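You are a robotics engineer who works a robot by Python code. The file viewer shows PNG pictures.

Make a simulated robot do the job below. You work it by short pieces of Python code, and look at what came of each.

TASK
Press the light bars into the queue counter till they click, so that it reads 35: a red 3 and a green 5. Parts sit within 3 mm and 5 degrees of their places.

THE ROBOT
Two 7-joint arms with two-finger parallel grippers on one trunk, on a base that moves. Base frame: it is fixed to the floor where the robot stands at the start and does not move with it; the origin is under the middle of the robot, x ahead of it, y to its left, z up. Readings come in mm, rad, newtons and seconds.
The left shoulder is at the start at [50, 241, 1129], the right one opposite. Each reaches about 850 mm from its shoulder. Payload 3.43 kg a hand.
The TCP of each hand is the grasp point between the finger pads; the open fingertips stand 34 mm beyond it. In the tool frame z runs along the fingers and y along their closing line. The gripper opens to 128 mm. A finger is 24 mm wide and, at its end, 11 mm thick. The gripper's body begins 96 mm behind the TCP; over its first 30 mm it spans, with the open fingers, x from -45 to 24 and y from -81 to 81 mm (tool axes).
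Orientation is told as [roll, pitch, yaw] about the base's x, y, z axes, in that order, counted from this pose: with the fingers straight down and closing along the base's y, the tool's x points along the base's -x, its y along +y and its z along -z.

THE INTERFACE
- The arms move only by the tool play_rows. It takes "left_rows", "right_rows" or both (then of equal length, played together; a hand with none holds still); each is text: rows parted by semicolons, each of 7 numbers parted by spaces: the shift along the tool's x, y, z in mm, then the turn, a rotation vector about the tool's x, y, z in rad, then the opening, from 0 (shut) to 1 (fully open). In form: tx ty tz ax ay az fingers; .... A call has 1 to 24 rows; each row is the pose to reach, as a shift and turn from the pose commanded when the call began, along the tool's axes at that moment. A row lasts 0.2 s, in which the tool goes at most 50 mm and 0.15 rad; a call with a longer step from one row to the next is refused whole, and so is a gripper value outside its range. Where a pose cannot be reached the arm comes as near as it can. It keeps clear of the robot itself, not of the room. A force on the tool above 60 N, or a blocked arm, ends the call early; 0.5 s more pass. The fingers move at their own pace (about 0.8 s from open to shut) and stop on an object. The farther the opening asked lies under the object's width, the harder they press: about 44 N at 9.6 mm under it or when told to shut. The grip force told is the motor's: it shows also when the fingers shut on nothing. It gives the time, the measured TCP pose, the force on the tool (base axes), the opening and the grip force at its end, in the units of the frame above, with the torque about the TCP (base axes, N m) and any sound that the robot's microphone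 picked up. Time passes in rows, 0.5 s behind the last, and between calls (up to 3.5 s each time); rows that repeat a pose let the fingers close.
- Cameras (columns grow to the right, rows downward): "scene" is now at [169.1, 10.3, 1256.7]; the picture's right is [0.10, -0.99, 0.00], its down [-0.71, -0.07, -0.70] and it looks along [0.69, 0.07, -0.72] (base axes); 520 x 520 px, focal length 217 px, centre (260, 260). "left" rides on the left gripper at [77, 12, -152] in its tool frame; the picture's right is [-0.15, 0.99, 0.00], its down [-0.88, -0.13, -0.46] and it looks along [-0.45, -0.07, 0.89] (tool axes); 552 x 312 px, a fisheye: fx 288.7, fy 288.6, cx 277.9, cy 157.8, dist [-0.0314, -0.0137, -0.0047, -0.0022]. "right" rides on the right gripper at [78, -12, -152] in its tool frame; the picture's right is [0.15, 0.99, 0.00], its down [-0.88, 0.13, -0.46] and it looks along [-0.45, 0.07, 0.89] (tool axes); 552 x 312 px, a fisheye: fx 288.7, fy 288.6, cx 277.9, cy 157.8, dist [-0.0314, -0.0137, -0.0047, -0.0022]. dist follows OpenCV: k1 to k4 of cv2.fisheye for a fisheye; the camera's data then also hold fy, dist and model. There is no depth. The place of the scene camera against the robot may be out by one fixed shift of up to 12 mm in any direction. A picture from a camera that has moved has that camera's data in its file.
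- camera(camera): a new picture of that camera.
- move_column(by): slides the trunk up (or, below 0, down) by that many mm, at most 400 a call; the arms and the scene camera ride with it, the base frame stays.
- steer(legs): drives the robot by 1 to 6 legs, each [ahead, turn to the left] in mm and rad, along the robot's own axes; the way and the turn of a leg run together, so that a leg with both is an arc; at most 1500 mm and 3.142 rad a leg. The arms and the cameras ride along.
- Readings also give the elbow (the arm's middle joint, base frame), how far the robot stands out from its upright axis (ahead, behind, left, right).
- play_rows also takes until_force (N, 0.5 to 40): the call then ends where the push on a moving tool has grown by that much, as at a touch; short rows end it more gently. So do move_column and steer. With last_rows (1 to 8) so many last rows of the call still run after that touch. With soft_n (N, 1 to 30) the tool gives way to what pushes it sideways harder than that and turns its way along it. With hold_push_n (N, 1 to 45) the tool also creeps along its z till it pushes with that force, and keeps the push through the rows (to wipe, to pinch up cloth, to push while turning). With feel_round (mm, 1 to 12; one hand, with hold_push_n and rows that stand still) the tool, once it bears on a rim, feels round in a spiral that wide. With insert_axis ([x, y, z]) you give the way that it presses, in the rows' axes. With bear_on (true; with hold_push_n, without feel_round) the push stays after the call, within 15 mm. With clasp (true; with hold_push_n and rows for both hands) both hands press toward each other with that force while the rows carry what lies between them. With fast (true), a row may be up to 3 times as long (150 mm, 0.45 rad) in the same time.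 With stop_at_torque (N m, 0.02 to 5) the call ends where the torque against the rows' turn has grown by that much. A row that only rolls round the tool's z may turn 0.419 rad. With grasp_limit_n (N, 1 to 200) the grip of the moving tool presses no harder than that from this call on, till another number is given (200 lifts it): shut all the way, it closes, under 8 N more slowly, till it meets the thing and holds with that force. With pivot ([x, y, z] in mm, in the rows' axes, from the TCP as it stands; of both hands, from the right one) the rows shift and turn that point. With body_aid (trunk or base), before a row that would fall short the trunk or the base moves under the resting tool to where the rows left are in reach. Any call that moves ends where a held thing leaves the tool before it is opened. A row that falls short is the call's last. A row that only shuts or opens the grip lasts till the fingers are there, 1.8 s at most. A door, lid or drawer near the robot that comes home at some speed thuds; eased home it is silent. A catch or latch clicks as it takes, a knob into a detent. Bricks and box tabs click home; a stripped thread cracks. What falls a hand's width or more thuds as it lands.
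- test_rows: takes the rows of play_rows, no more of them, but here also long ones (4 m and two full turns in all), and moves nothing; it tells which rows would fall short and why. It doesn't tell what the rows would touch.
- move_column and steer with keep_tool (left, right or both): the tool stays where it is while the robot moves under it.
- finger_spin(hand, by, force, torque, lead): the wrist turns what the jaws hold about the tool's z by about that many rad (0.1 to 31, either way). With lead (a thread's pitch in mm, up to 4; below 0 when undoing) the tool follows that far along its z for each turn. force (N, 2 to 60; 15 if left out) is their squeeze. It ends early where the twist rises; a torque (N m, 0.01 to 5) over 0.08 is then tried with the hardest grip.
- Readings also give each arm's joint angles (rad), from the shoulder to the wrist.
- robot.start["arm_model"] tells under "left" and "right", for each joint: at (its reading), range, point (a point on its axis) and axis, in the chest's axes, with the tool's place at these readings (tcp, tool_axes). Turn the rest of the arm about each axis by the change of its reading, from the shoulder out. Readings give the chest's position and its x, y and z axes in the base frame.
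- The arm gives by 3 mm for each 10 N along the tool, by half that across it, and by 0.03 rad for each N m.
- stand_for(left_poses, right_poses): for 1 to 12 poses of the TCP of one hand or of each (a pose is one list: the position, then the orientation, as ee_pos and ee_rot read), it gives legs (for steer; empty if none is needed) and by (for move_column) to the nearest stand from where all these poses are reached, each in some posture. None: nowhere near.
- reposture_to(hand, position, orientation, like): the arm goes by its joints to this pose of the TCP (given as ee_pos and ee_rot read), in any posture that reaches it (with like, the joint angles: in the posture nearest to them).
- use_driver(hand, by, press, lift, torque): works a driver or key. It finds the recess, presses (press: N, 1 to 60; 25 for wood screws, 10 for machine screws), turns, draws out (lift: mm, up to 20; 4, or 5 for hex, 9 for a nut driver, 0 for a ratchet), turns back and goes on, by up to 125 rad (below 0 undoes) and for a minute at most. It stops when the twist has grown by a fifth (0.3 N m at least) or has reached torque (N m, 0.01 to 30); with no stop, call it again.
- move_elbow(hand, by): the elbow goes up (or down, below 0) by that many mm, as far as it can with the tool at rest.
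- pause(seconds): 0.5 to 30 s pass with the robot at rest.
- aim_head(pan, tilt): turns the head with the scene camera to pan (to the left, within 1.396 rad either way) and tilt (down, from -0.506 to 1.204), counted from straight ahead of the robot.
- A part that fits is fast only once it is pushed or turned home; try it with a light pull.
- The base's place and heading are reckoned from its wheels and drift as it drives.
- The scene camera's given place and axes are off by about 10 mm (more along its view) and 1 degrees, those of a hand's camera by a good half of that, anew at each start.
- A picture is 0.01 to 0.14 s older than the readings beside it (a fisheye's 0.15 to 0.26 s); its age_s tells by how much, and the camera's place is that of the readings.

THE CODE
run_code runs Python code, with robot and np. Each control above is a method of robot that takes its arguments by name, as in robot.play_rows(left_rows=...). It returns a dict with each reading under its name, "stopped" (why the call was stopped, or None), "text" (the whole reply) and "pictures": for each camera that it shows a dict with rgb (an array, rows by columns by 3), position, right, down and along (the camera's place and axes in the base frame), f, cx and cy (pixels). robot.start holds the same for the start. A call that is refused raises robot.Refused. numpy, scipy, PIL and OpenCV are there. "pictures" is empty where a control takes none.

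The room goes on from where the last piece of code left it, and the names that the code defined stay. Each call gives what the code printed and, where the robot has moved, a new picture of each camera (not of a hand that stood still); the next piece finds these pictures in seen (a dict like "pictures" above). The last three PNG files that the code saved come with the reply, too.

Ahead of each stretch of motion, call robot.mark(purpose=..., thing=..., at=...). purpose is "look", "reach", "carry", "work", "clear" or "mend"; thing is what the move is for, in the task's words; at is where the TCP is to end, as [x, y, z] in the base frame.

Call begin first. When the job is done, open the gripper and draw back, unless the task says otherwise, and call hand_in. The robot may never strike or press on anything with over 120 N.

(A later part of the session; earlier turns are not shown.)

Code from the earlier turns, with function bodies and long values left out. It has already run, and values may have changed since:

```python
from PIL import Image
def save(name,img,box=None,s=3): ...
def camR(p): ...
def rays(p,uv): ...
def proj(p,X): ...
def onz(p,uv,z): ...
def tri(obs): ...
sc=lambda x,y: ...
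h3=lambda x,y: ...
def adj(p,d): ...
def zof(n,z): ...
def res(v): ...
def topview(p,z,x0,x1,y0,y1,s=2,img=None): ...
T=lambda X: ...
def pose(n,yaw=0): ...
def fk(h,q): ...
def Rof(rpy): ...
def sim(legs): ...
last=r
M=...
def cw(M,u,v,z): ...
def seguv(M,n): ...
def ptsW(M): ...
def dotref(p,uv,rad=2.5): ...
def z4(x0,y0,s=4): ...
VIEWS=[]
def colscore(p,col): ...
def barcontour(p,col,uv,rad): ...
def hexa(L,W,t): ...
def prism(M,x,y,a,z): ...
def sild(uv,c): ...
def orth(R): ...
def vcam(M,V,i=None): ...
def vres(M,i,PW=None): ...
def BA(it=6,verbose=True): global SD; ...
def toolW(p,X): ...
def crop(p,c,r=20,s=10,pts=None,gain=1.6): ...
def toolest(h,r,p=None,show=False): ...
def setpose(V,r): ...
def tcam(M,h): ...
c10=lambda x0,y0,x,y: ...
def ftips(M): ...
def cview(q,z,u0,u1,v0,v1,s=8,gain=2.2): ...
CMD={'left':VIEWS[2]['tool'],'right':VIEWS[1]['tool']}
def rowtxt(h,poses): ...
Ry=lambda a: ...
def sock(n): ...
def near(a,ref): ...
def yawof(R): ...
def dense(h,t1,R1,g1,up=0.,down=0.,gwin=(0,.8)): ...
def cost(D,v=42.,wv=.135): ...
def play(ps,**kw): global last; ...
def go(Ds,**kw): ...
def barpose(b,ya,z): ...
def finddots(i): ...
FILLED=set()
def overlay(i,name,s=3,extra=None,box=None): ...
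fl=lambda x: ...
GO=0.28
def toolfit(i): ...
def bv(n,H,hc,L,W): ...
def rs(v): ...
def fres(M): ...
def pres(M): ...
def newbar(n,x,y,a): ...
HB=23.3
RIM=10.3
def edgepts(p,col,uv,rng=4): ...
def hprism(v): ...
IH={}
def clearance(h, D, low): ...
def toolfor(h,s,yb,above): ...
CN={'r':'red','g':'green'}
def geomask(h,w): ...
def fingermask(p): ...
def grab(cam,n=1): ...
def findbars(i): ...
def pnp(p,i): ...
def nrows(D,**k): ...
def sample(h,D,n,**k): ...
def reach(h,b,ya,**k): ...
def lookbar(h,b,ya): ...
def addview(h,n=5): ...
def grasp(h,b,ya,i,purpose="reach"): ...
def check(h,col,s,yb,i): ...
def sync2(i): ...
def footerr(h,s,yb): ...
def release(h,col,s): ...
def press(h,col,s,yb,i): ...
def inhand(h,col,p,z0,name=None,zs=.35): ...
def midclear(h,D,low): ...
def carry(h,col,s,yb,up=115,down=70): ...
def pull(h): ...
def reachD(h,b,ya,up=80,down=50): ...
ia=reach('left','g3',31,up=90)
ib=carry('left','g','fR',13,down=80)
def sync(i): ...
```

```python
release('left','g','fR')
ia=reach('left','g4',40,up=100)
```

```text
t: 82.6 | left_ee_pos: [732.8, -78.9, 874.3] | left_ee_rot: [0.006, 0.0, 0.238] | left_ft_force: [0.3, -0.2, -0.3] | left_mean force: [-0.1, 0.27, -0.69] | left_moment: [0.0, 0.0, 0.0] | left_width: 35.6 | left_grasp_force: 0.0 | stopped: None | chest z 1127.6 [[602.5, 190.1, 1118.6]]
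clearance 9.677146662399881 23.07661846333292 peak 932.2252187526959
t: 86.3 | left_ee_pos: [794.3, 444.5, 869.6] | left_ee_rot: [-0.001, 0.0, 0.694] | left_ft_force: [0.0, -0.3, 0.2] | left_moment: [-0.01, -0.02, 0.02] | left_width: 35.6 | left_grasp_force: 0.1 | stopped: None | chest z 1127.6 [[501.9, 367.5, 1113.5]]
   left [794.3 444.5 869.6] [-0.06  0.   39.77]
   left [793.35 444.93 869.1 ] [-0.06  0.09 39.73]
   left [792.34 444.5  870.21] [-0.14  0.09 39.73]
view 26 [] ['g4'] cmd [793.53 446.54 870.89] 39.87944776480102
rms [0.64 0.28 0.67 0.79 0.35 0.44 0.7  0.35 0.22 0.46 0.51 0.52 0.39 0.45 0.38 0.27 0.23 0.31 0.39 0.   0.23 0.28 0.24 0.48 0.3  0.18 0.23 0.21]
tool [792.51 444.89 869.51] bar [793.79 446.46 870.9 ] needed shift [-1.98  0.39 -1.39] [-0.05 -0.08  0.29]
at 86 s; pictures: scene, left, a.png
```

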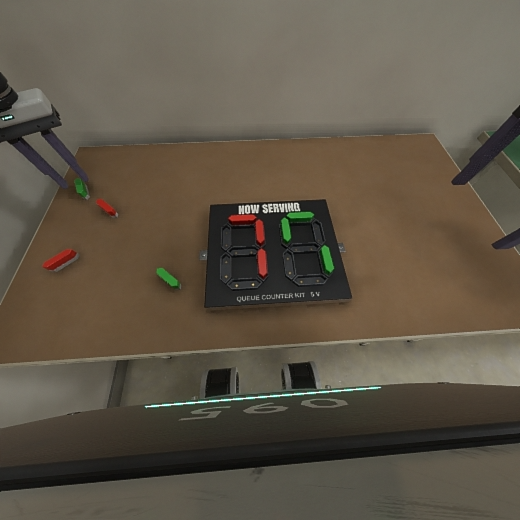

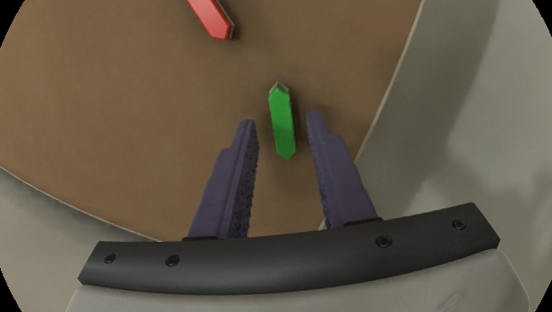

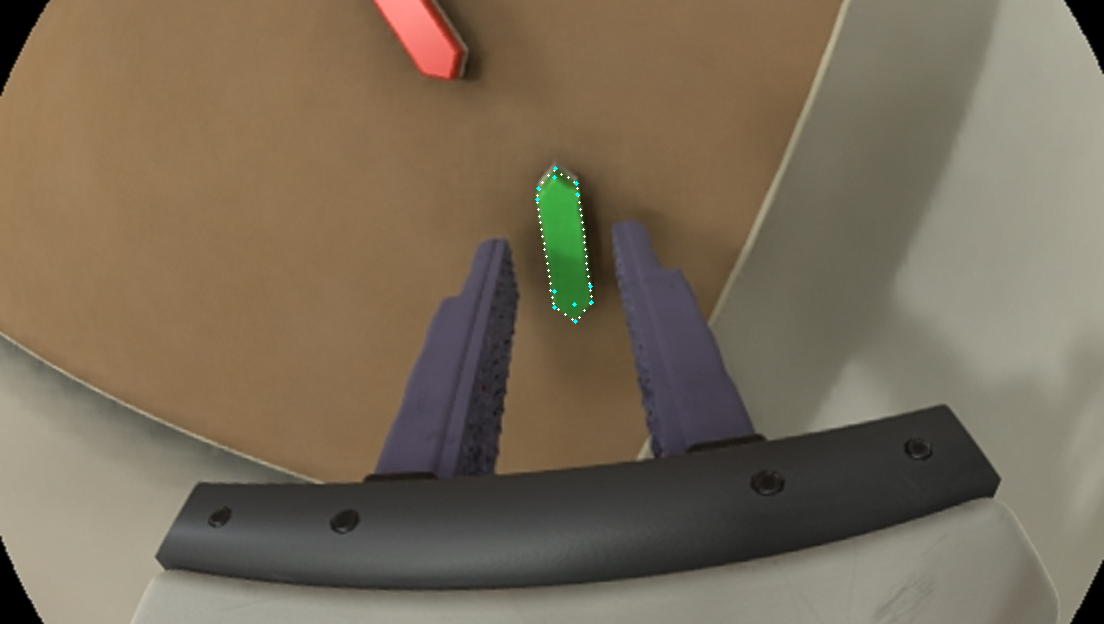

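```python
grasp('left','g4',40,ia)
ib=carry('left','g','gR',103,down=100)
```

```text
t: 88.3 | left_ee_pos: [793.3, 446.2, 844.3] | left_ee_rot: [-0.001, 0.0, 0.694] | left_ft_force: [0.4, 0.1, 0.1] | left_moment: [0.0, 0.02, -0.01] | left_width: 13.6 | left_grasp_force: 43.8 | stopped: None | chest z 1127.6 [[502.9, 366.2, 1104.1]]
grip at [793.24 445.57 845.26] cmd [793.79 446.46 846.4 ]
in hand x,y,ztop,deg [-1.3  -0.31 22.13  0.05] rms 0.49 38
clearance 7.234670458799883 20.612654985832023 peak 948.0707053565642
t: 92.3 | left_ee_pos: [702.3, -122.9, 884.7] | left_ee_rot: [-0.001, -0.002, 1.806] | left_ft_force: [0.5, -0.6, 0.0] | left_moment: [0.0, -0.01, 0.02] | left_width: 13.6 | left_grasp_force: 43.8 | stopped: None | chest z 1127.0 [[608.3, 162.8, 1128.2]]
   left [ 702.3 -122.9  884.7] [ -0.06  -0.11 103.48]
   left [ 704.09 -124.12  885.25] [ -0.04  -0.05 103.51]
   left [ 702.7  -123.48  884.66] [ -0.06  -0.04 103.52]
view 27 ['bR+', 'bR-', 'dR+', 'dR-', 'eR-'] [] cmd [ 703.57 -123.37  885.12] 103.50927866952247
rms [0.64 0.28 0.67 0.79 0.35 0.44 0.7  0.35 0.22 0.46 0.51 0.52 0.39 0.45 0.38 0.27 0.23 0.31 0.39 0.   0.23 0.28 0.24 0.48 0.3  0.18 0.23 0.21 3.68]
rms [0.64 0.28 0.67 0.79 0.35 0.44 0.7  0.35 0.22 0.46 0.51 0.52 0.39 0.45 0.38 0.27 0.22 0.31 0.39 0.   0.22 0.28 0.24 0.48 0.3  0.18 0.23 0.21 0.36]
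in hand x,y,ztop,deg [-1.49 -0.05 22.01  0.05] rms 0.36 33
vis [ 704.53 -123.32  884.57] needed shift of bar foot [ 0.04  0.9  -1.46] turn [-0.15  0.06 -0.02]
read [ 703.03 -123.5   884.87] needed shift of bar foot [ 0.23 -0.68 -1.15] turn [-0.05  0.07 -0.01]
at 92 s; pictures: scene, left, a.png
```

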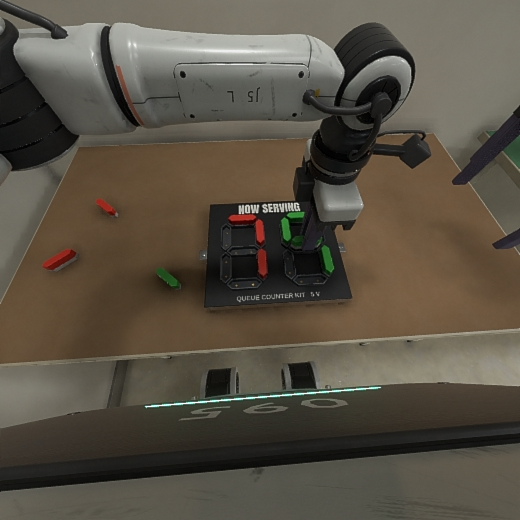

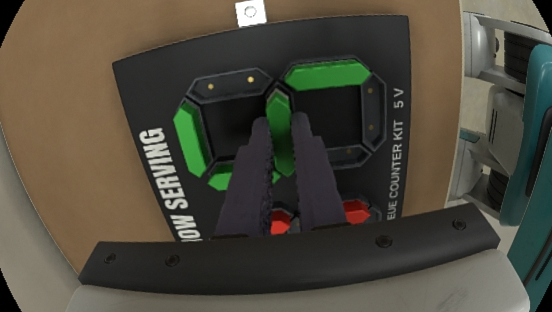

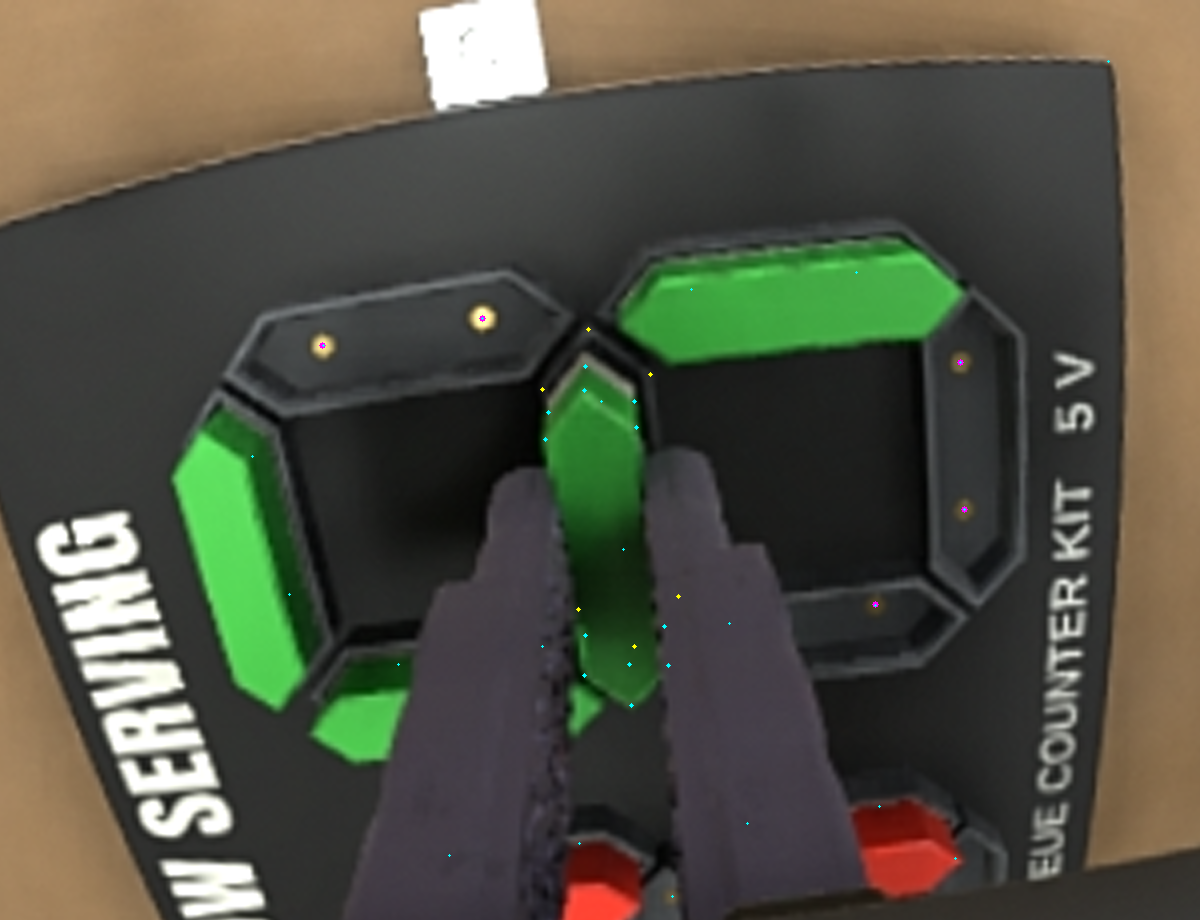

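```python
press('left','g','gR',103,ib)
release('left','g','gR')
ia=reach('left','g1',62,up=95)
```

```text
err 0.3604459148206603
t: 94.4 | left_ee_pos: [702.8, -122.8, 870.3] | left_ee_rot: [0.0, 0.003, 1.805] | left_ft_force: [-2.8, 1.9, 16.3] | left_moment: [0.17, 0.16, 0.0] | left_width: 13.6 | left_grasp_force: 44.5 | heard: snap | stopped: None | chest z 1126.9 [[605.1, 162.0, 1121.8]]
above seat 0.6196675901023809
t: 95.4 | left_ee_pos: [702.7, -122.9, 872.7] | left_ee_rot: [0.002, 0.005, 1.807] | left_ft_force: [-0.4, -0.5, -7.0] | left_moment: [-0.04, 0.05, 0.01] | left_width: 13.6 | left_grasp_force: 43.7 | stopped: None | chest z 1126.3 [[606.7, 161.2, 1121.2]]
pull -7.0 rose 2.1714590757825363
t: 96.5 | left_ee_pos: [702.9, -122.9, 873.2] | left_ee_rot: [0.0, 0.007, 1.806] | left_ft_force: [0.2, -0.1, 0.1] | left_mean force: [-0.45, -0.07, -0.49] | left_moment: [0.0, 0.01, 0.01] | left_width: 35.8 | left_grasp_force: 0.1 | stopped: None | chest z 1126.4 [[607.7, 160.7, 1124.4]]
clearance 10.314725931845402 27.867028032419707 peak 929.196624887413
t: 99.1 | left_ee_pos: [595.1, 137.8, 870.3] | left_ee_rot: [0.003, 0.003, 1.09] | left_ft_force: [0.2, 0.0, 0.2] | left_moment: [0.0, -0.01, -0.01] | left_width: 35.8 | left_grasp_force: 0.1 | stopped: None | chest z 1126.4 [[456.5, 404.7, 1112.7]]
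   left [595.1 137.8 870.3] [ 0.17  0.17 62.46]
   left [593.87 137.73 870.  ] [ 0.23  0.19 62.4 ]
   left [594.88 136.66 869.67] [ 0.02  0.24 62.45]
view 28 ['eL+', 'eL-', 'fL+', 'fL-', 'gL+', 'gL-'] ['g1'] cmd [595.67 139.05 870.93] 62.31722098774131
rms [0.65 0.28 0.67 0.79 0.35 0.45 0.7  0.35 0.22 0.47 0.51 0.52 0.38 0.45 0.39 0.27 0.23 0.3  0.39 0.   0.22 0.28 0.24 0.48 0.3  0.18 0.23 0.21 0.35 0.45]
tool [594.5  137.02 870.31] bar [595.68 139.12 870.93] needed shift [-2.4  -0.07 -0.63] [ 0.12 -0.2   0.24]
at 99 s; pictures: scene, left, a.png
```

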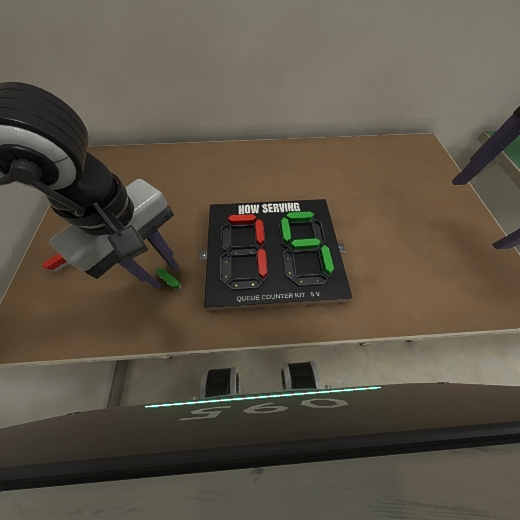

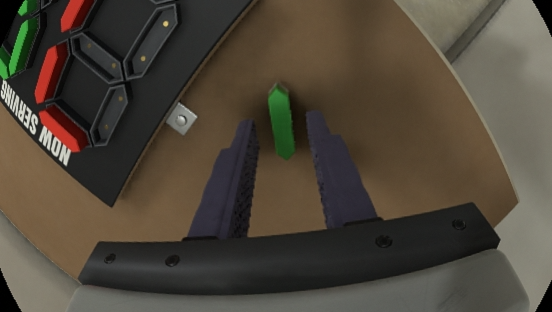

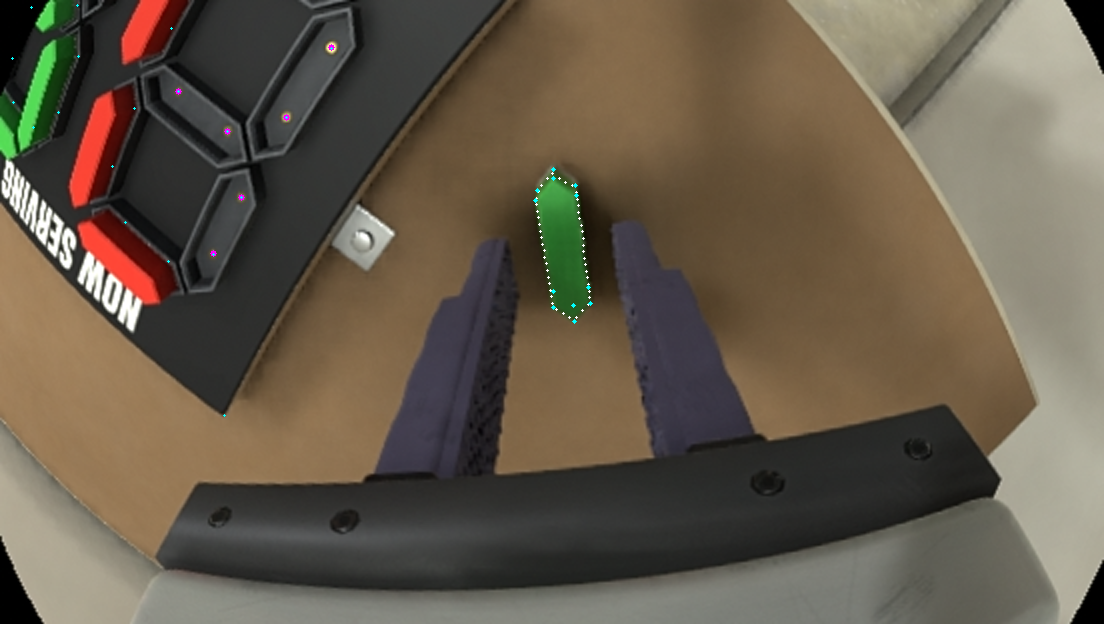

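```python
VIEWS[ia]['bars']={}
s4=grab('scene',8)
grasp('left','g1',62,ia)
ib=carry('left','g','dR',103,down=70)
```

```text
t: 101.0 | left_ee_pos: [595.2, 138.9, 846.9] | left_ee_rot: [-0.001, 0.001, 1.091] | left_ft_force: [-0.1, -0.1, -0.5] | left_mean force: [0.2, 0.2, -0.19] | left_moment: [0.0, 0.02, 0.01] | left_width: 13.8 | left_grasp_force: 43.4 | stopped: None | chest z 1127.3 [[455.1, 404.7, 1100.5]]
grip at [594.78 138.08 846.24] cmd [595.68 139.12 846.43]
in hand x,y,ztop,deg [-0.54 -0.08 23.15  0.06] rms 0.74 40
clearance 6.567942772007996 30.64076909472433 peak 936.291487577598
t: 103.6 | left_ee_pos: [633.6, -139.2, 885.3] | left_ee_rot: [-0.005, 0.002, 1.806] | left_ft_force: [0.0, 0.2, -0.4] | left_moment: [0.0, -0.05, 0.05] | left_width: 13.8 | left_grasp_force: 43.9 | stopped: None | chest z 1125.6 [[607.1, 159.9, 1136.1]]
   left [ 633.6 -139.2  885.3] [ -0.29   0.11 103.48]
   left [ 634.16 -139.32  885.65] [ -0.22   0.13 103.43]
   left [ 633.44 -140.16  886.09] [ -0.3    0.21 103.54]
view 29 ['bR+', 'bR-'] [] cmd [ 633.6  -139.31  886.18] 103.50773714470907
rms [0.65 0.28 0.67 0.79 0.35 0.45 0.7  0.35 0.22 0.47 0.51 0.52 0.38 0.45 0.39 0.27 0.23 0.3  0.39 0.   0.22 0.28 0.24 0.48 0.3  0.18 0.23 0.21 0.35 0.27 2.67]
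rms [0.65 0.28 0.67 0.79 0.35 0.44 0.7  0.35 0.22 0.47 0.51 0.52 0.39 0.45 0.38 0.27 0.22 0.31 0.39 0.   0.22 0.27 0.24 0.48 0.3  0.18 0.23 0.22 0.34 0.18 0.32]
in hand x,y,ztop,deg [-1.04  0.02 23.01  0.05] rms 0.23 40
vis [ 634.72 -140.28  886.89] needed shift of bar foot [-0.87  1.08 -0.16] turn [-0.33 -0.17 -0.05]
read [ 633.73 -139.56  885.68] needed shift of bar foot [ 0.09  0.24 -1.36] turn [-0.27 -0.15 -0.02]
at 104 s; pictures: scene, left, a.png
```

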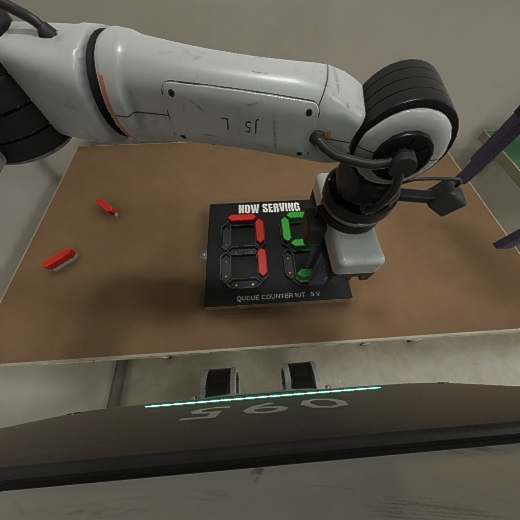

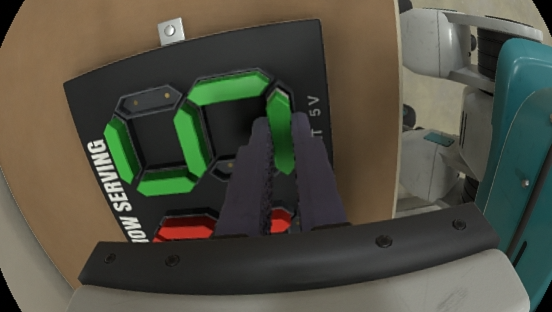

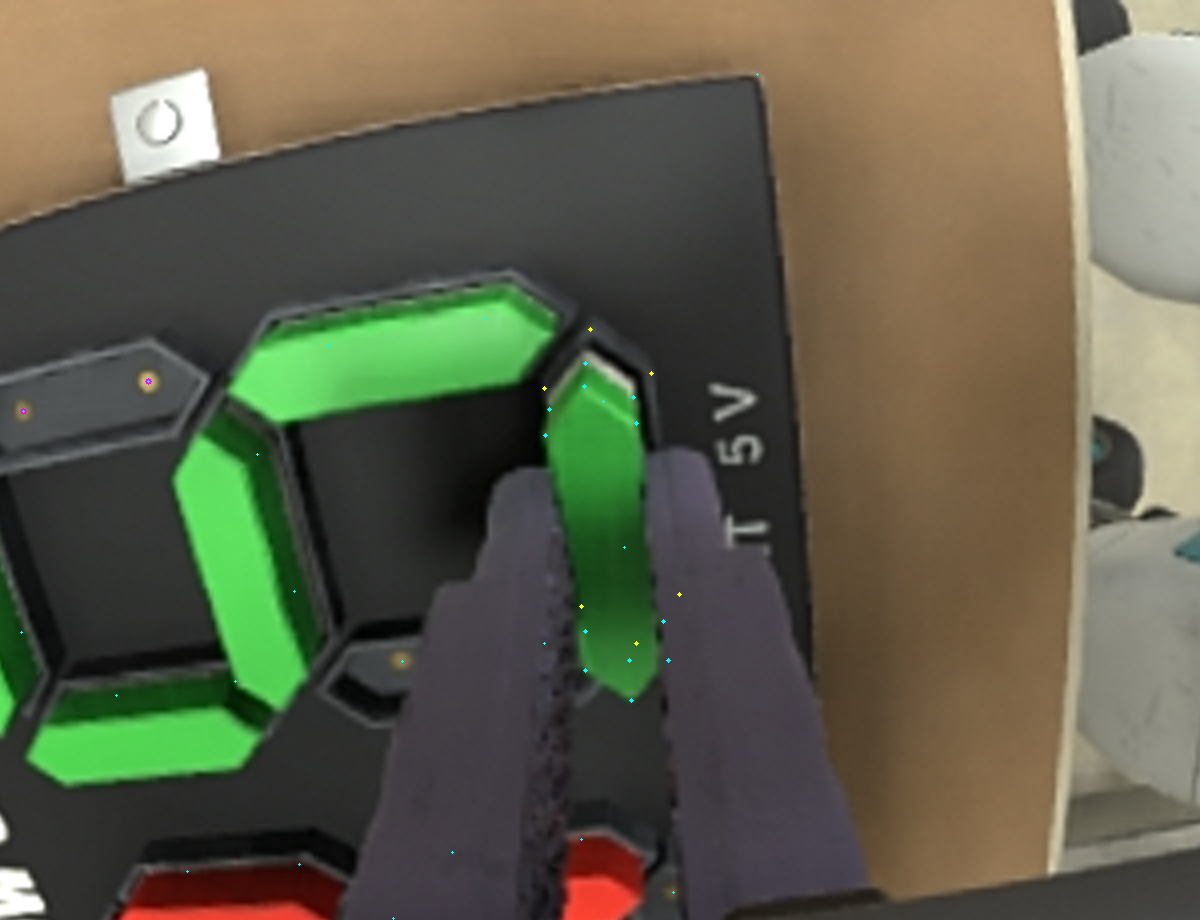

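```python
def seated(q,s,dz=0):
    X,a=sock(s);return proj(q,prism(M,X[0],X[1],a,X[2]+HB+1.0+dz))
V=VIEWS[ib];f=z4(130,0);V['pts']['cFR']=f(760,75);u,pk=dotref(V['p'],f(402,661),3);V['pts']['eR+']=u;BA(2,False);check('left','g','dR',103,ib)
q=vcam(M,V,ib)
Image.fromarray(crop(q,(185,150),85,8,np.vstack([seated(q,s)[:6] for s in FILLED]),1.6)).save('a.png')
```

```text
rms [0.65 0.28 0.67 0.79 0.35 0.46 0.7  0.35 0.22 0.47 0.51 0.52 0.39 0.45 0.39 0.27 0.22 0.31 0.39 0.   0.22 0.27 0.24 0.48 0.3  0.18 0.23 0.21 0.34 0.18 0.39]
in hand x,y,ztop,deg [-0.99  0.03 22.87  0.04] rms 0.22 40
vis [ 634.66 -140.33  887.  ] needed shift of bar foot [-0.95  1.    0.09] turn [-0.33 -0.15 -0.  ]
read [ 633.73 -139.56  885.68] needed shift of bar foot [ 0.03  0.22 -1.22] turn [-0.27 -0.15 -0.01]
at 104 s; pictures: a.png
```

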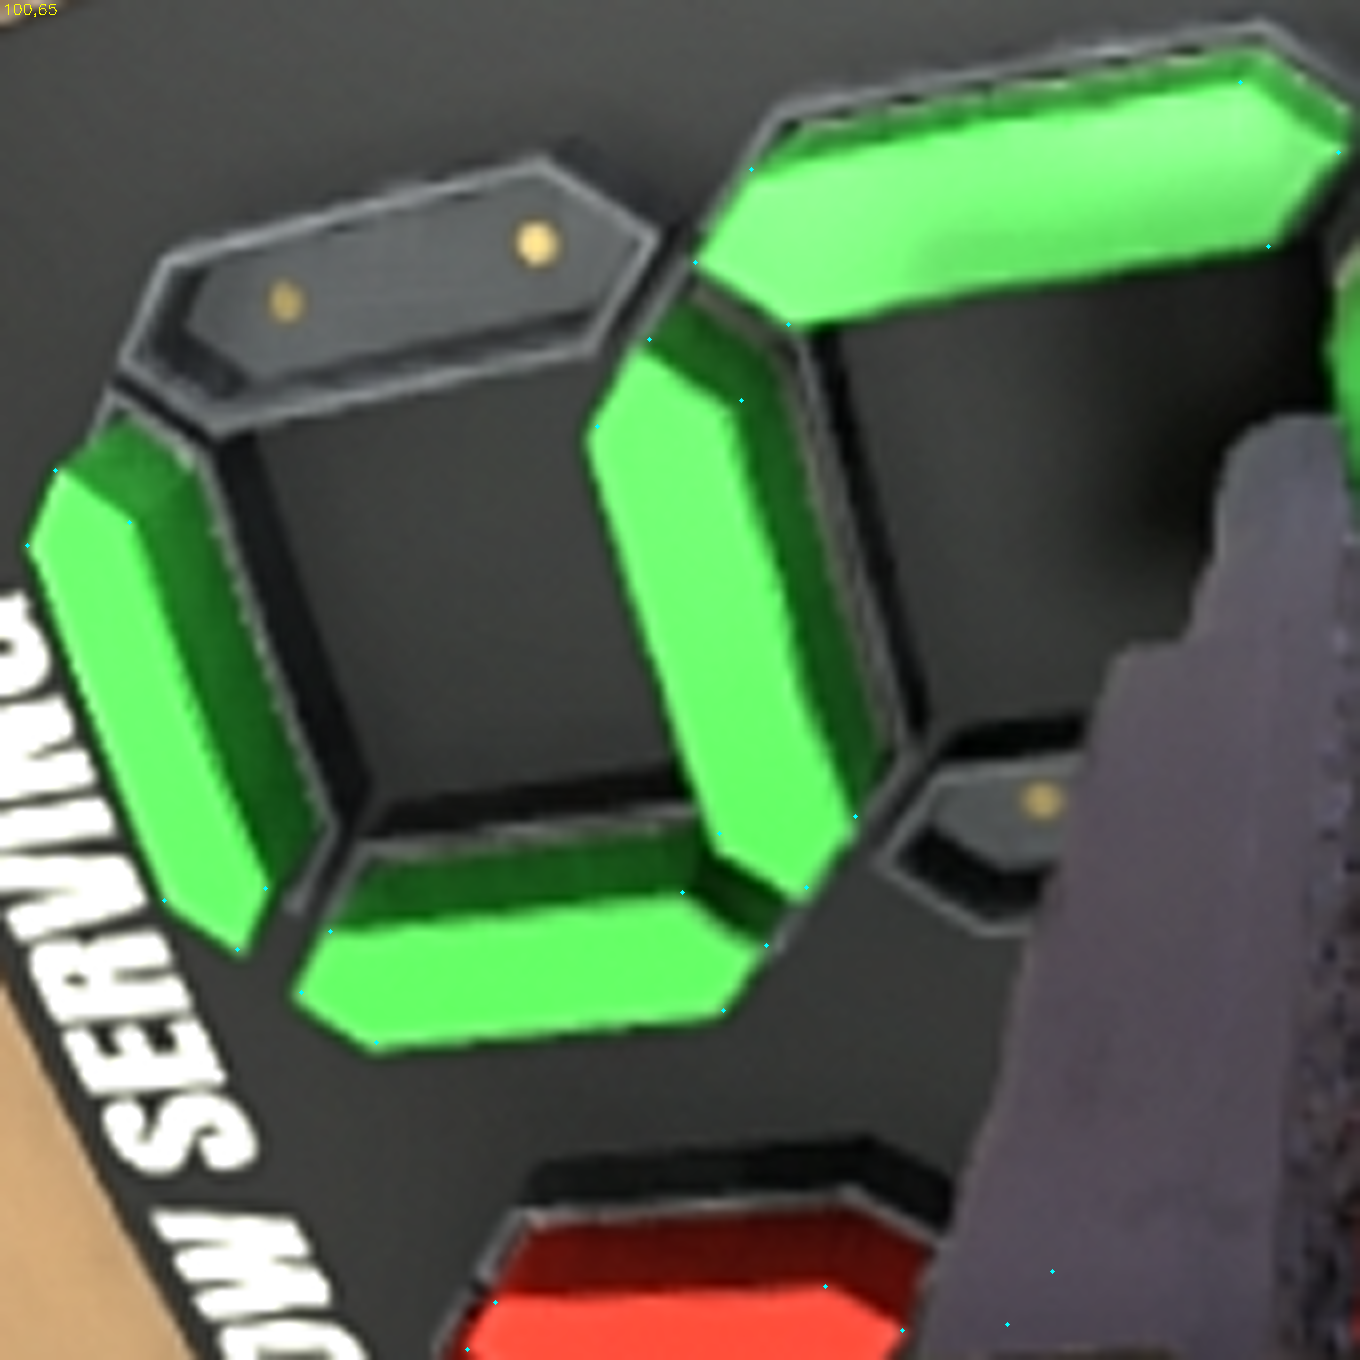

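```python
def pull(h,goal=4.):
    z0=toolest(h,last)[0][2]
    for k in range(3):
        t,R=CMD[h];d=(last[h+'_ft_force'][2]+goal)/2.35
        r=play({h:[(t+[0,0,z],R,0.) for z in((d*.55,d*.95,d) if d>3 else (d*.9,d))]})
        print('pull',d,r[h+'_ft_force'][2],'rose',toolest(h,last)[0][2]-z0)
        if r[h+'_ft_force'][2]<-2.5:break
    assert r[h+'_ft_force'][2]<-2.5
press('left','g','dR',103,ib)
```

```text
err 0.9465610270186171
t: 105.6 | left_ee_pos: [632.5, -138.5, 871.7] | left_ee_rot: [0.002, 0.002, 1.807] | left_ft_force: [-0.5, -0.9, 17.0] | left_moment: [0.21, 0.05, 0.02] | left_width: 13.8 | left_grasp_force: 44.3 | heard: snap | stopped: None | chest z 1126.0 [[605.8, 159.1, 1128.0]]
above seat 1.300309936099893
t: 106.3 | left_ee_pos: [632.5, -138.4, 871.9] | left_ee_rot: [0.002, 0.004, 1.807] | left_ft_force: [2.0, -2.2, -4.5] | left_moment: [-0.07, -0.12, 0.02] | left_width: 13.8 | left_grasp_force: 43.9 | stopped: None | chest z 1125.0 [[607.5, 160.2, 1130.9]]
pull 8.936170212765957 -4.5 rose 0.08829642751697975
at 106 s; pictures: scene, left
```

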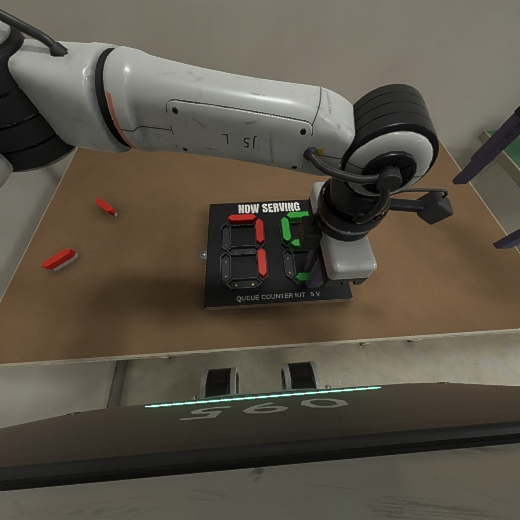

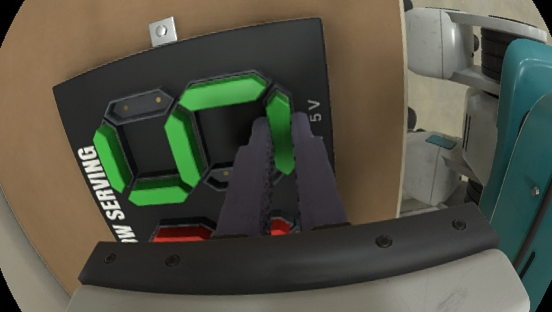

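```python
release('left','g','dR')
h='left';X,a=sock('gR');R=Ry(a);ztop=M['zd']+HB+1.2+2.5
t=np.r_[X[:2],ztop+34+10];D=dense(h,t,R,GO,up=50,down=25);print(clearance(h,D,0),midclear(h,D,0))
assert midclear(h,D,0)>12
robot.mark(purpose="mend",thing="raised green light bar",at=fl(t))
go({h:D});ia=addview(h);BA(2,False);print(toolfit(ia)[0])
q=vcam(M,VIEWS[ia],ia)
Image.fromarray(crop(q,(280,125),120,5,np.vstack([seated(q,s,2.5*(s=='gR'))[:6] for s in FILLED]),1.6)).save('a.png')
```

```text
t: 107.5 | left_ee_pos: [632.5, -138.5, 872.1] | left_ee_rot: [0.002, 0.004, 1.807] | left_ft_force: [-0.2, -0.2, 0.0] | left_mean force: [0.09, -0.31, -0.22] | left_moment: [0.0, 0.02, 0.0] | left_width: 36.0 | left_grasp_force: 0.1 | stopped: None | chest z 1125.3 [[607.5, 160.2, 1130.9]]
9.49882460767363 24.988154986350537
t: 108.8 | left_ee_pos: [703.5, -121.7, 894.8] | left_ee_rot: [0.009, 0.003, 1.806] | left_ft_force: [0.3, 0.5, 0.8] | left_moment: [0.0, 0.0, 0.01] | left_width: 36.0 | left_grasp_force: 0.0 | stopped: None | chest z 1125.3 [[606.7, 163.7, 1137.7]]
   left [ 703.5 -121.7  894.8] [  0.52   0.17 103.48]
   left [ 703.72 -120.    895.12] [  0.61   0.07 103.43]
   left [ 703.94 -121.53  895.54] [  0.54   0.12 103.37]
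view 30 ['bR+', 'bR-', 'gL-'] [] cmd [ 703.41 -122.03  895.43] 103.44816248738532
rms [0.65 0.28 0.67 0.79 0.35 0.46 0.7  0.35 0.22 0.47 0.51 0.52 0.39 0.45 0.39 0.27 0.23 0.31 0.39 0.   0.22 0.27 0.24 0.48 0.3  0.19 0.23 0.21 0.35 0.18 0.39
 0.64]
[ 702.87 -121.04  898.55]
at 109 s; pictures: scene, left, a.png
```

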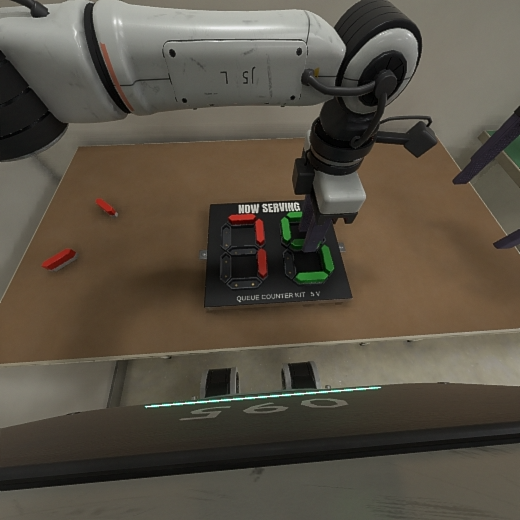

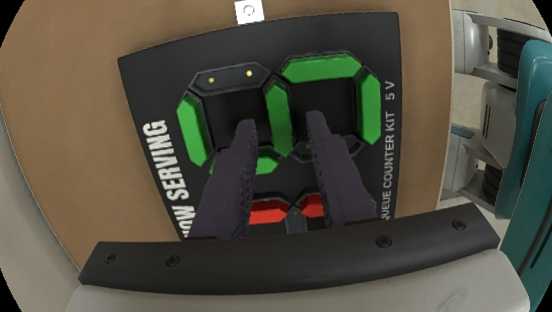

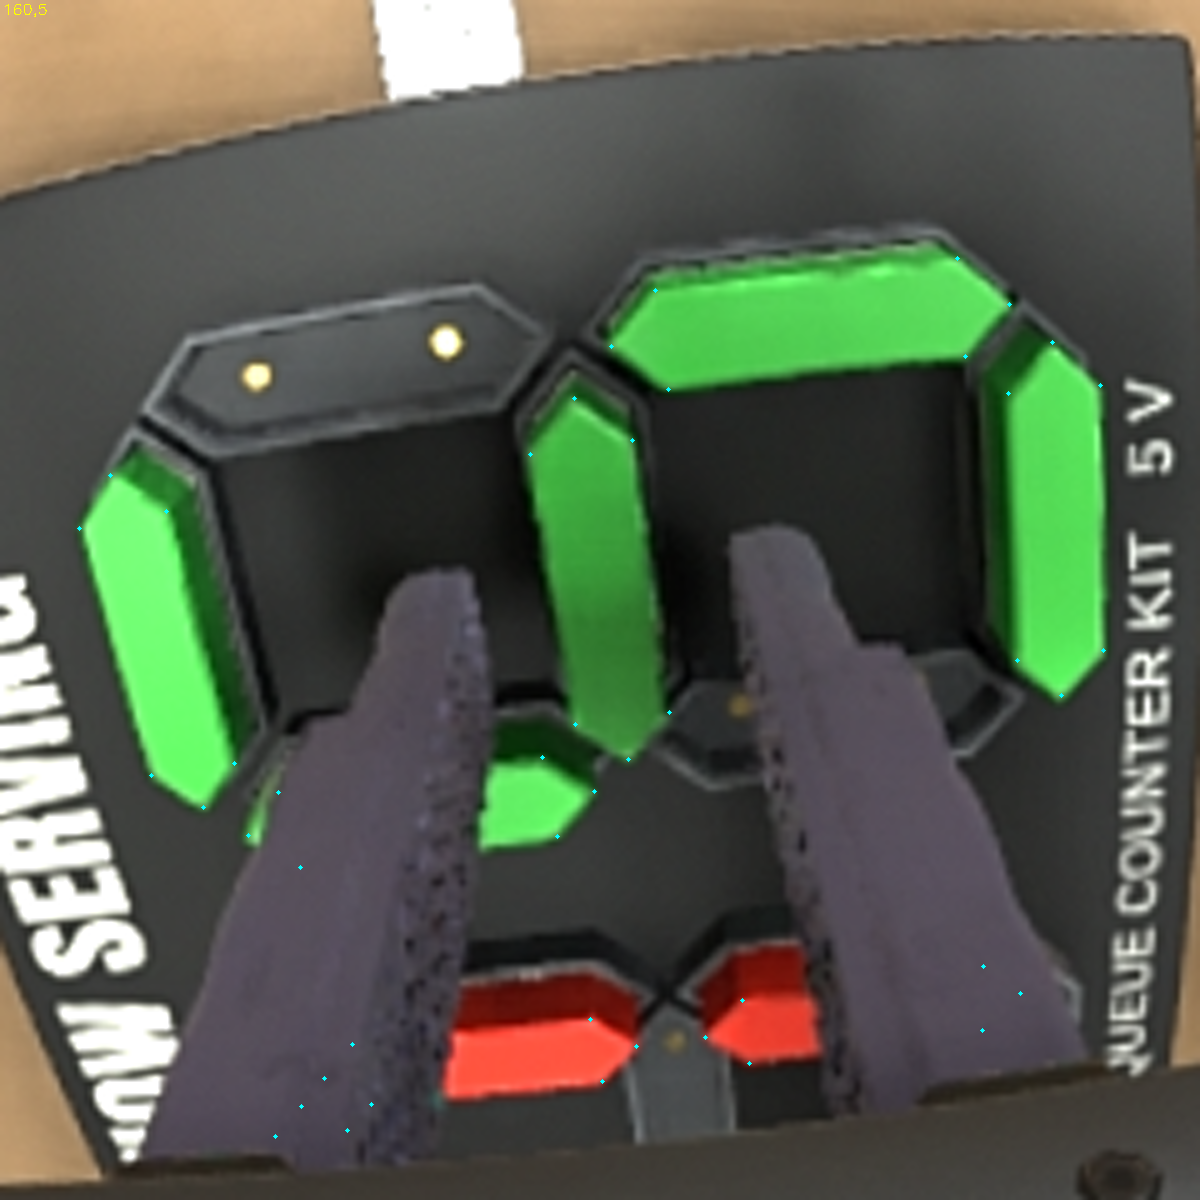

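```python
sync(ia);t=np.r_[X[:2],ztop+34-10.3]
robot.mark(purpose="mend",thing="raised green light bar",at=fl(t))
play({h:sample(h,dense(h,t,R,GO,down=12),4)[:-1]+[(t,R,.2),(t,R,0.)]})
tg,_=toolest(h,last);print(tg,t)
play({h:[(t+[0,0,z],R,0.) for z in(1.5,3)]})
```

```text
t: 110.9 | left_ee_pos: [702.1, -122.1, 875.0] | left_ee_rot: [-0.001, 0.003, 1.806] | left_ft_force: [-0.1, 0.7, 0.6] | left_moment: [0.01, -0.03, -0.01] | left_width: 13.6 | left_grasp_force: 43.9 | stopped: None | chest z 1125.3 [[609.3, 163.3, 1129.0]]
[ 702.6  -121.02  875.13] [ 703.41 -122.03  875.13]
t: 111.5 | left_ee_pos: [702.2, -122.0, 875.1] | left_ee_rot: [0.0, 0.005, 1.806] | left_ft_force: [0.5, -0.8, -7.3] | left_moment: [-0.03, 0.0, 0.01] | left_width: 13.6 | left_grasp_force: 43.6 | stopped: None | chest z 1125.1 [[607.0, 165.4, 1128.5]]
at 112 s; pictures: scene, left
```

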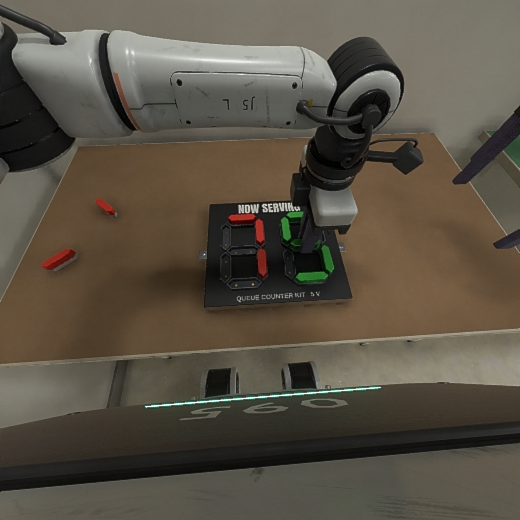

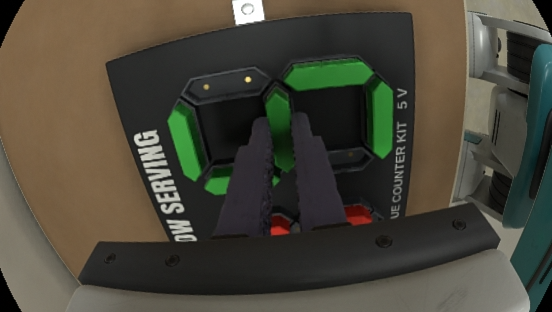

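```python
play({h:[(t+[0,0,z],R,0.) for z in(6,8.5,10,10.2)]})
IH[h]=np.array([0,0,tg[2]-ztop,0]);FILLED.discard('gR')
ib=addview(h);BA(2,False);check(h,'g','gR',103,ib)
```

```text
t: 112.4 | left_ee_pos: [702.7, -121.4, 885.3] | left_ee_rot: [-0.001, 0.003, 1.806] | left_ft_force: [-0.1, 0.1, -0.2] | left_moment: [0.0, 0.01, -0.02] | left_width: 13.6 | left_grasp_force: 43.8 | heard: pop | stopped: None | chest z 1125.3 [[607.1, 160.8, 1135.8]]
   left [ 702.7 -121.4  885.3] [ -0.06   0.17 103.48]
   left [ 703.14 -120.72  884.96] [ -0.06   0.18 103.43]
   left [ 702.23 -121.52  885.17] [ -0.14   0.12 103.49]
view 31 ['bR+', 'bR-', 'eR-'] [] cmd [ 703.41 -122.03  885.33] 103.44816248738532
rms [0.65 0.28 0.67 0.79 0.35 0.46 0.7  0.35 0.22 0.47 0.51 0.52 0.39 0.45 0.39 0.27 0.22 0.31 0.39 0.   0.22 0.27 0.24 0.48 0.3  0.19 0.23 0.21 0.34 0.18 0.38
 0.53 0.26]
in hand x,y,ztop,deg [ 0.9   0.02 23.56  0.02] rms 0.33 40
vis [ 703.58 -120.83  884.22] needed shift of bar foot [ 0.12  0.51 -3.34] turn [-0.14 -0.17 -0.05]
read [ 702.69 -121.21  885.14] needed shift of bar foot [-0.05 -0.48 -2.42] turn [-0.08 -0.16 -0.01]
at 112 s; pictures: scene, left, a.png
```

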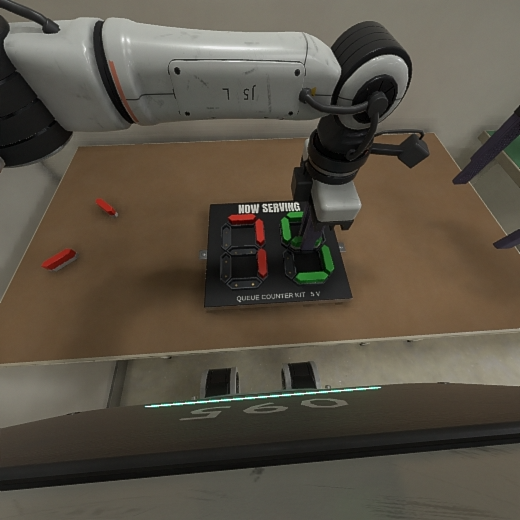

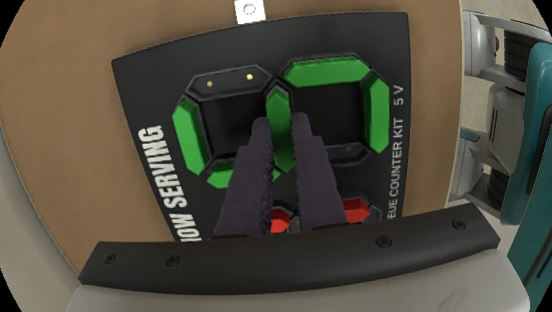

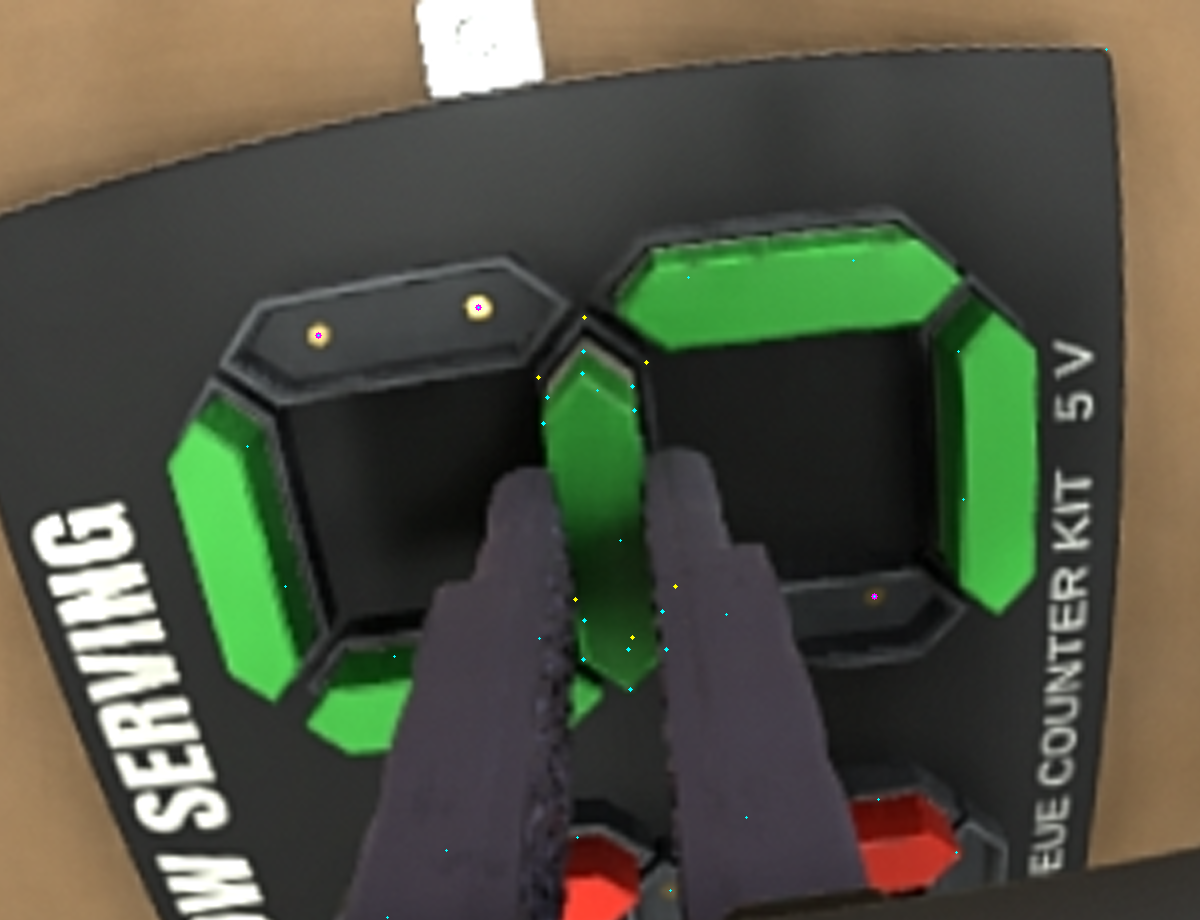

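```python
_mark=robot.mark
def press(h,col,s,yb,i,purpose="work"):
    sync2(i);t,R=toolfor(h,s,yb,0);e=footerr(h,s,yb);print('err',e)
    robot.mark(purpose=purpose,thing=CN[col]+" light bar",at=fl(t))
    if e>1.3:
        t2=t+[0,0,RIM+2.5];play({h:sample(h,dense(h,t2,R,0.),3)})
        i=addview(h);BA(1,False);check(h,col,s,yb,i);sync2(i);t,R=toolfor(h,s,yb,0);e=footerr(h,s,yb);print('err',e)
        assert e<1.8
    zs=[z for z in(12.5,10,7,4,2,0,-2,-4,-6) if t[2]+z<CMD[h][0][2]-1]
    r=play({h:[(t+[0,0,z],R,0.) for z in zs]},until_force=22)
    tt,RR=toolest(h,last);print('above seat',tt[2]-t[2])
    if r['stopped']:CMD[h]=(np.r_[t[:2],tt[2]-r[h+'_ft_force'][2]/2],R)
    assert 'snap' in r['text'] or 'click' in r['text'],'no click'
    pull(h,3.3)
press('left','g','gR',103,ib,"mend")
```

```text
err 0.18647263178688664
t: 114.5 | left_ee_pos: [703.2, -122.3, 872.0] | left_ee_rot: [0.004, -0.009, 1.803] | left_ft_force: [-0.8, 0.8, 11.6] | left_moment: [0.17, 0.03, 0.0] | left_width: 13.6 | left_grasp_force: 43.5 | heard: snap | stopped: None | chest z 1126.3 [[606.1, 158.9, 1127.8]]
above seat 1.4887668331132318
t: 115.2 | left_ee_pos: [703.3, -122.3, 872.0] | left_ee_rot: [0.004, -0.009, 1.803] | left_ft_force: [0.1, 0.8, 0.3] | left_moment: [0.05, -0.04, 0.03] | left_width: 13.6 | left_grasp_force: 44.1 | stopped: None | chest z 1125.8 [[606.1, 158.9, 1127.8]]
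pull 6.340425531914892 0.3 rose -0.2815701659521892
t: 115.9 | left_ee_pos: [703.2, -122.3, 872.0] | left_ee_rot: [0.004, -0.009, 1.805] | left_ft_force: [0.0, -0.6, -3.2] | left_moment: [0.03, 0.01, 0.03] | left_width: 13.6 | left_grasp_force: 44.0 | stopped: None | chest z 1125.9 [[605.3, 159.6, 1127.8]]
pull 1.531914893617021 -3.2 rose -0.2837129679656982
at 116 s; pictures: scene, left
```

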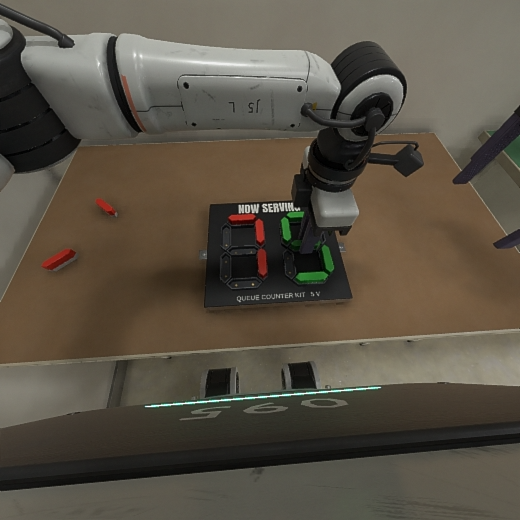

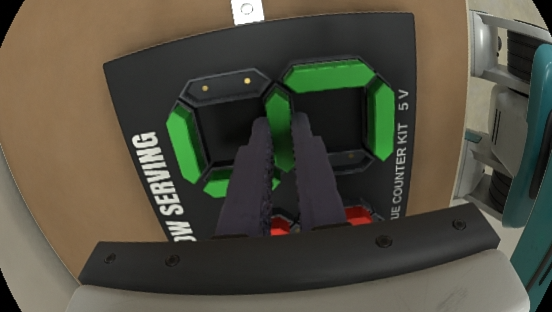

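```python
release('left','g','gR')
ia=reach('left','r2',62,up=100)
```

```text
t: 116.7 | left_ee_pos: [703.9, -120.1, 873.8] | left_ee_rot: [0.005, 0.0, 1.806] | left_ft_force: [-0.9, -0.3, 0.8] | left_mean force: [0.55, -0.26, -1.52] | left_moment: [-0.03, -0.02, 0.01] | left_width: 35.7 | left_grasp_force: 0.1 | stopped: None | chest z 1126.0 [[605.5, 163.1, 1125.9]]
clearance 9.980249937613745 20.683651709631363 peak 930.025088508043
t: 120.2 | left_ee_pos: [742.9, 352.5, 870.9] | left_ee_rot: [0.007, 0.001, 1.079] | left_ft_force: [0.5, 0.0, 0.6] | left_moment: [0.01, -0.04, 0.02] | left_width: 35.7 | left_grasp_force: 0.0 | stopped: None | chest z 1126.1 [[449.8, 405.5, 1121.4]]
   left [742.9 352.5 870.9] [ 0.4   0.06 61.83]
   left [743.61 352.54 873.05] [ 0.42 -0.03 61.96]
   left [743.23 351.45 872.22] [ 0.42  0.07 61.83]
view 32 [] ['r1', 'r2'] cmd [744.93 352.6  870.92] 61.771649625024814
rms [0.65 0.28 0.67 0.79 0.35 0.46 0.7  0.35 0.22 0.47 0.51 0.52 0.39 0.45 0.39 0.27 0.23 0.31 0.39 0.   0.22 0.27 0.24 0.48 0.3  0.19 0.23 0.22 0.34 0.17 0.38
 0.54 0.24 0.22]
tool [743.94 351.09 872.38] bar [744.78 352.73 870.91] needed shift [-1.84  0.03  1.46] [ 0.34 -0.07 -0.19]
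at 120 s; pictures: scene, left, a.png
```

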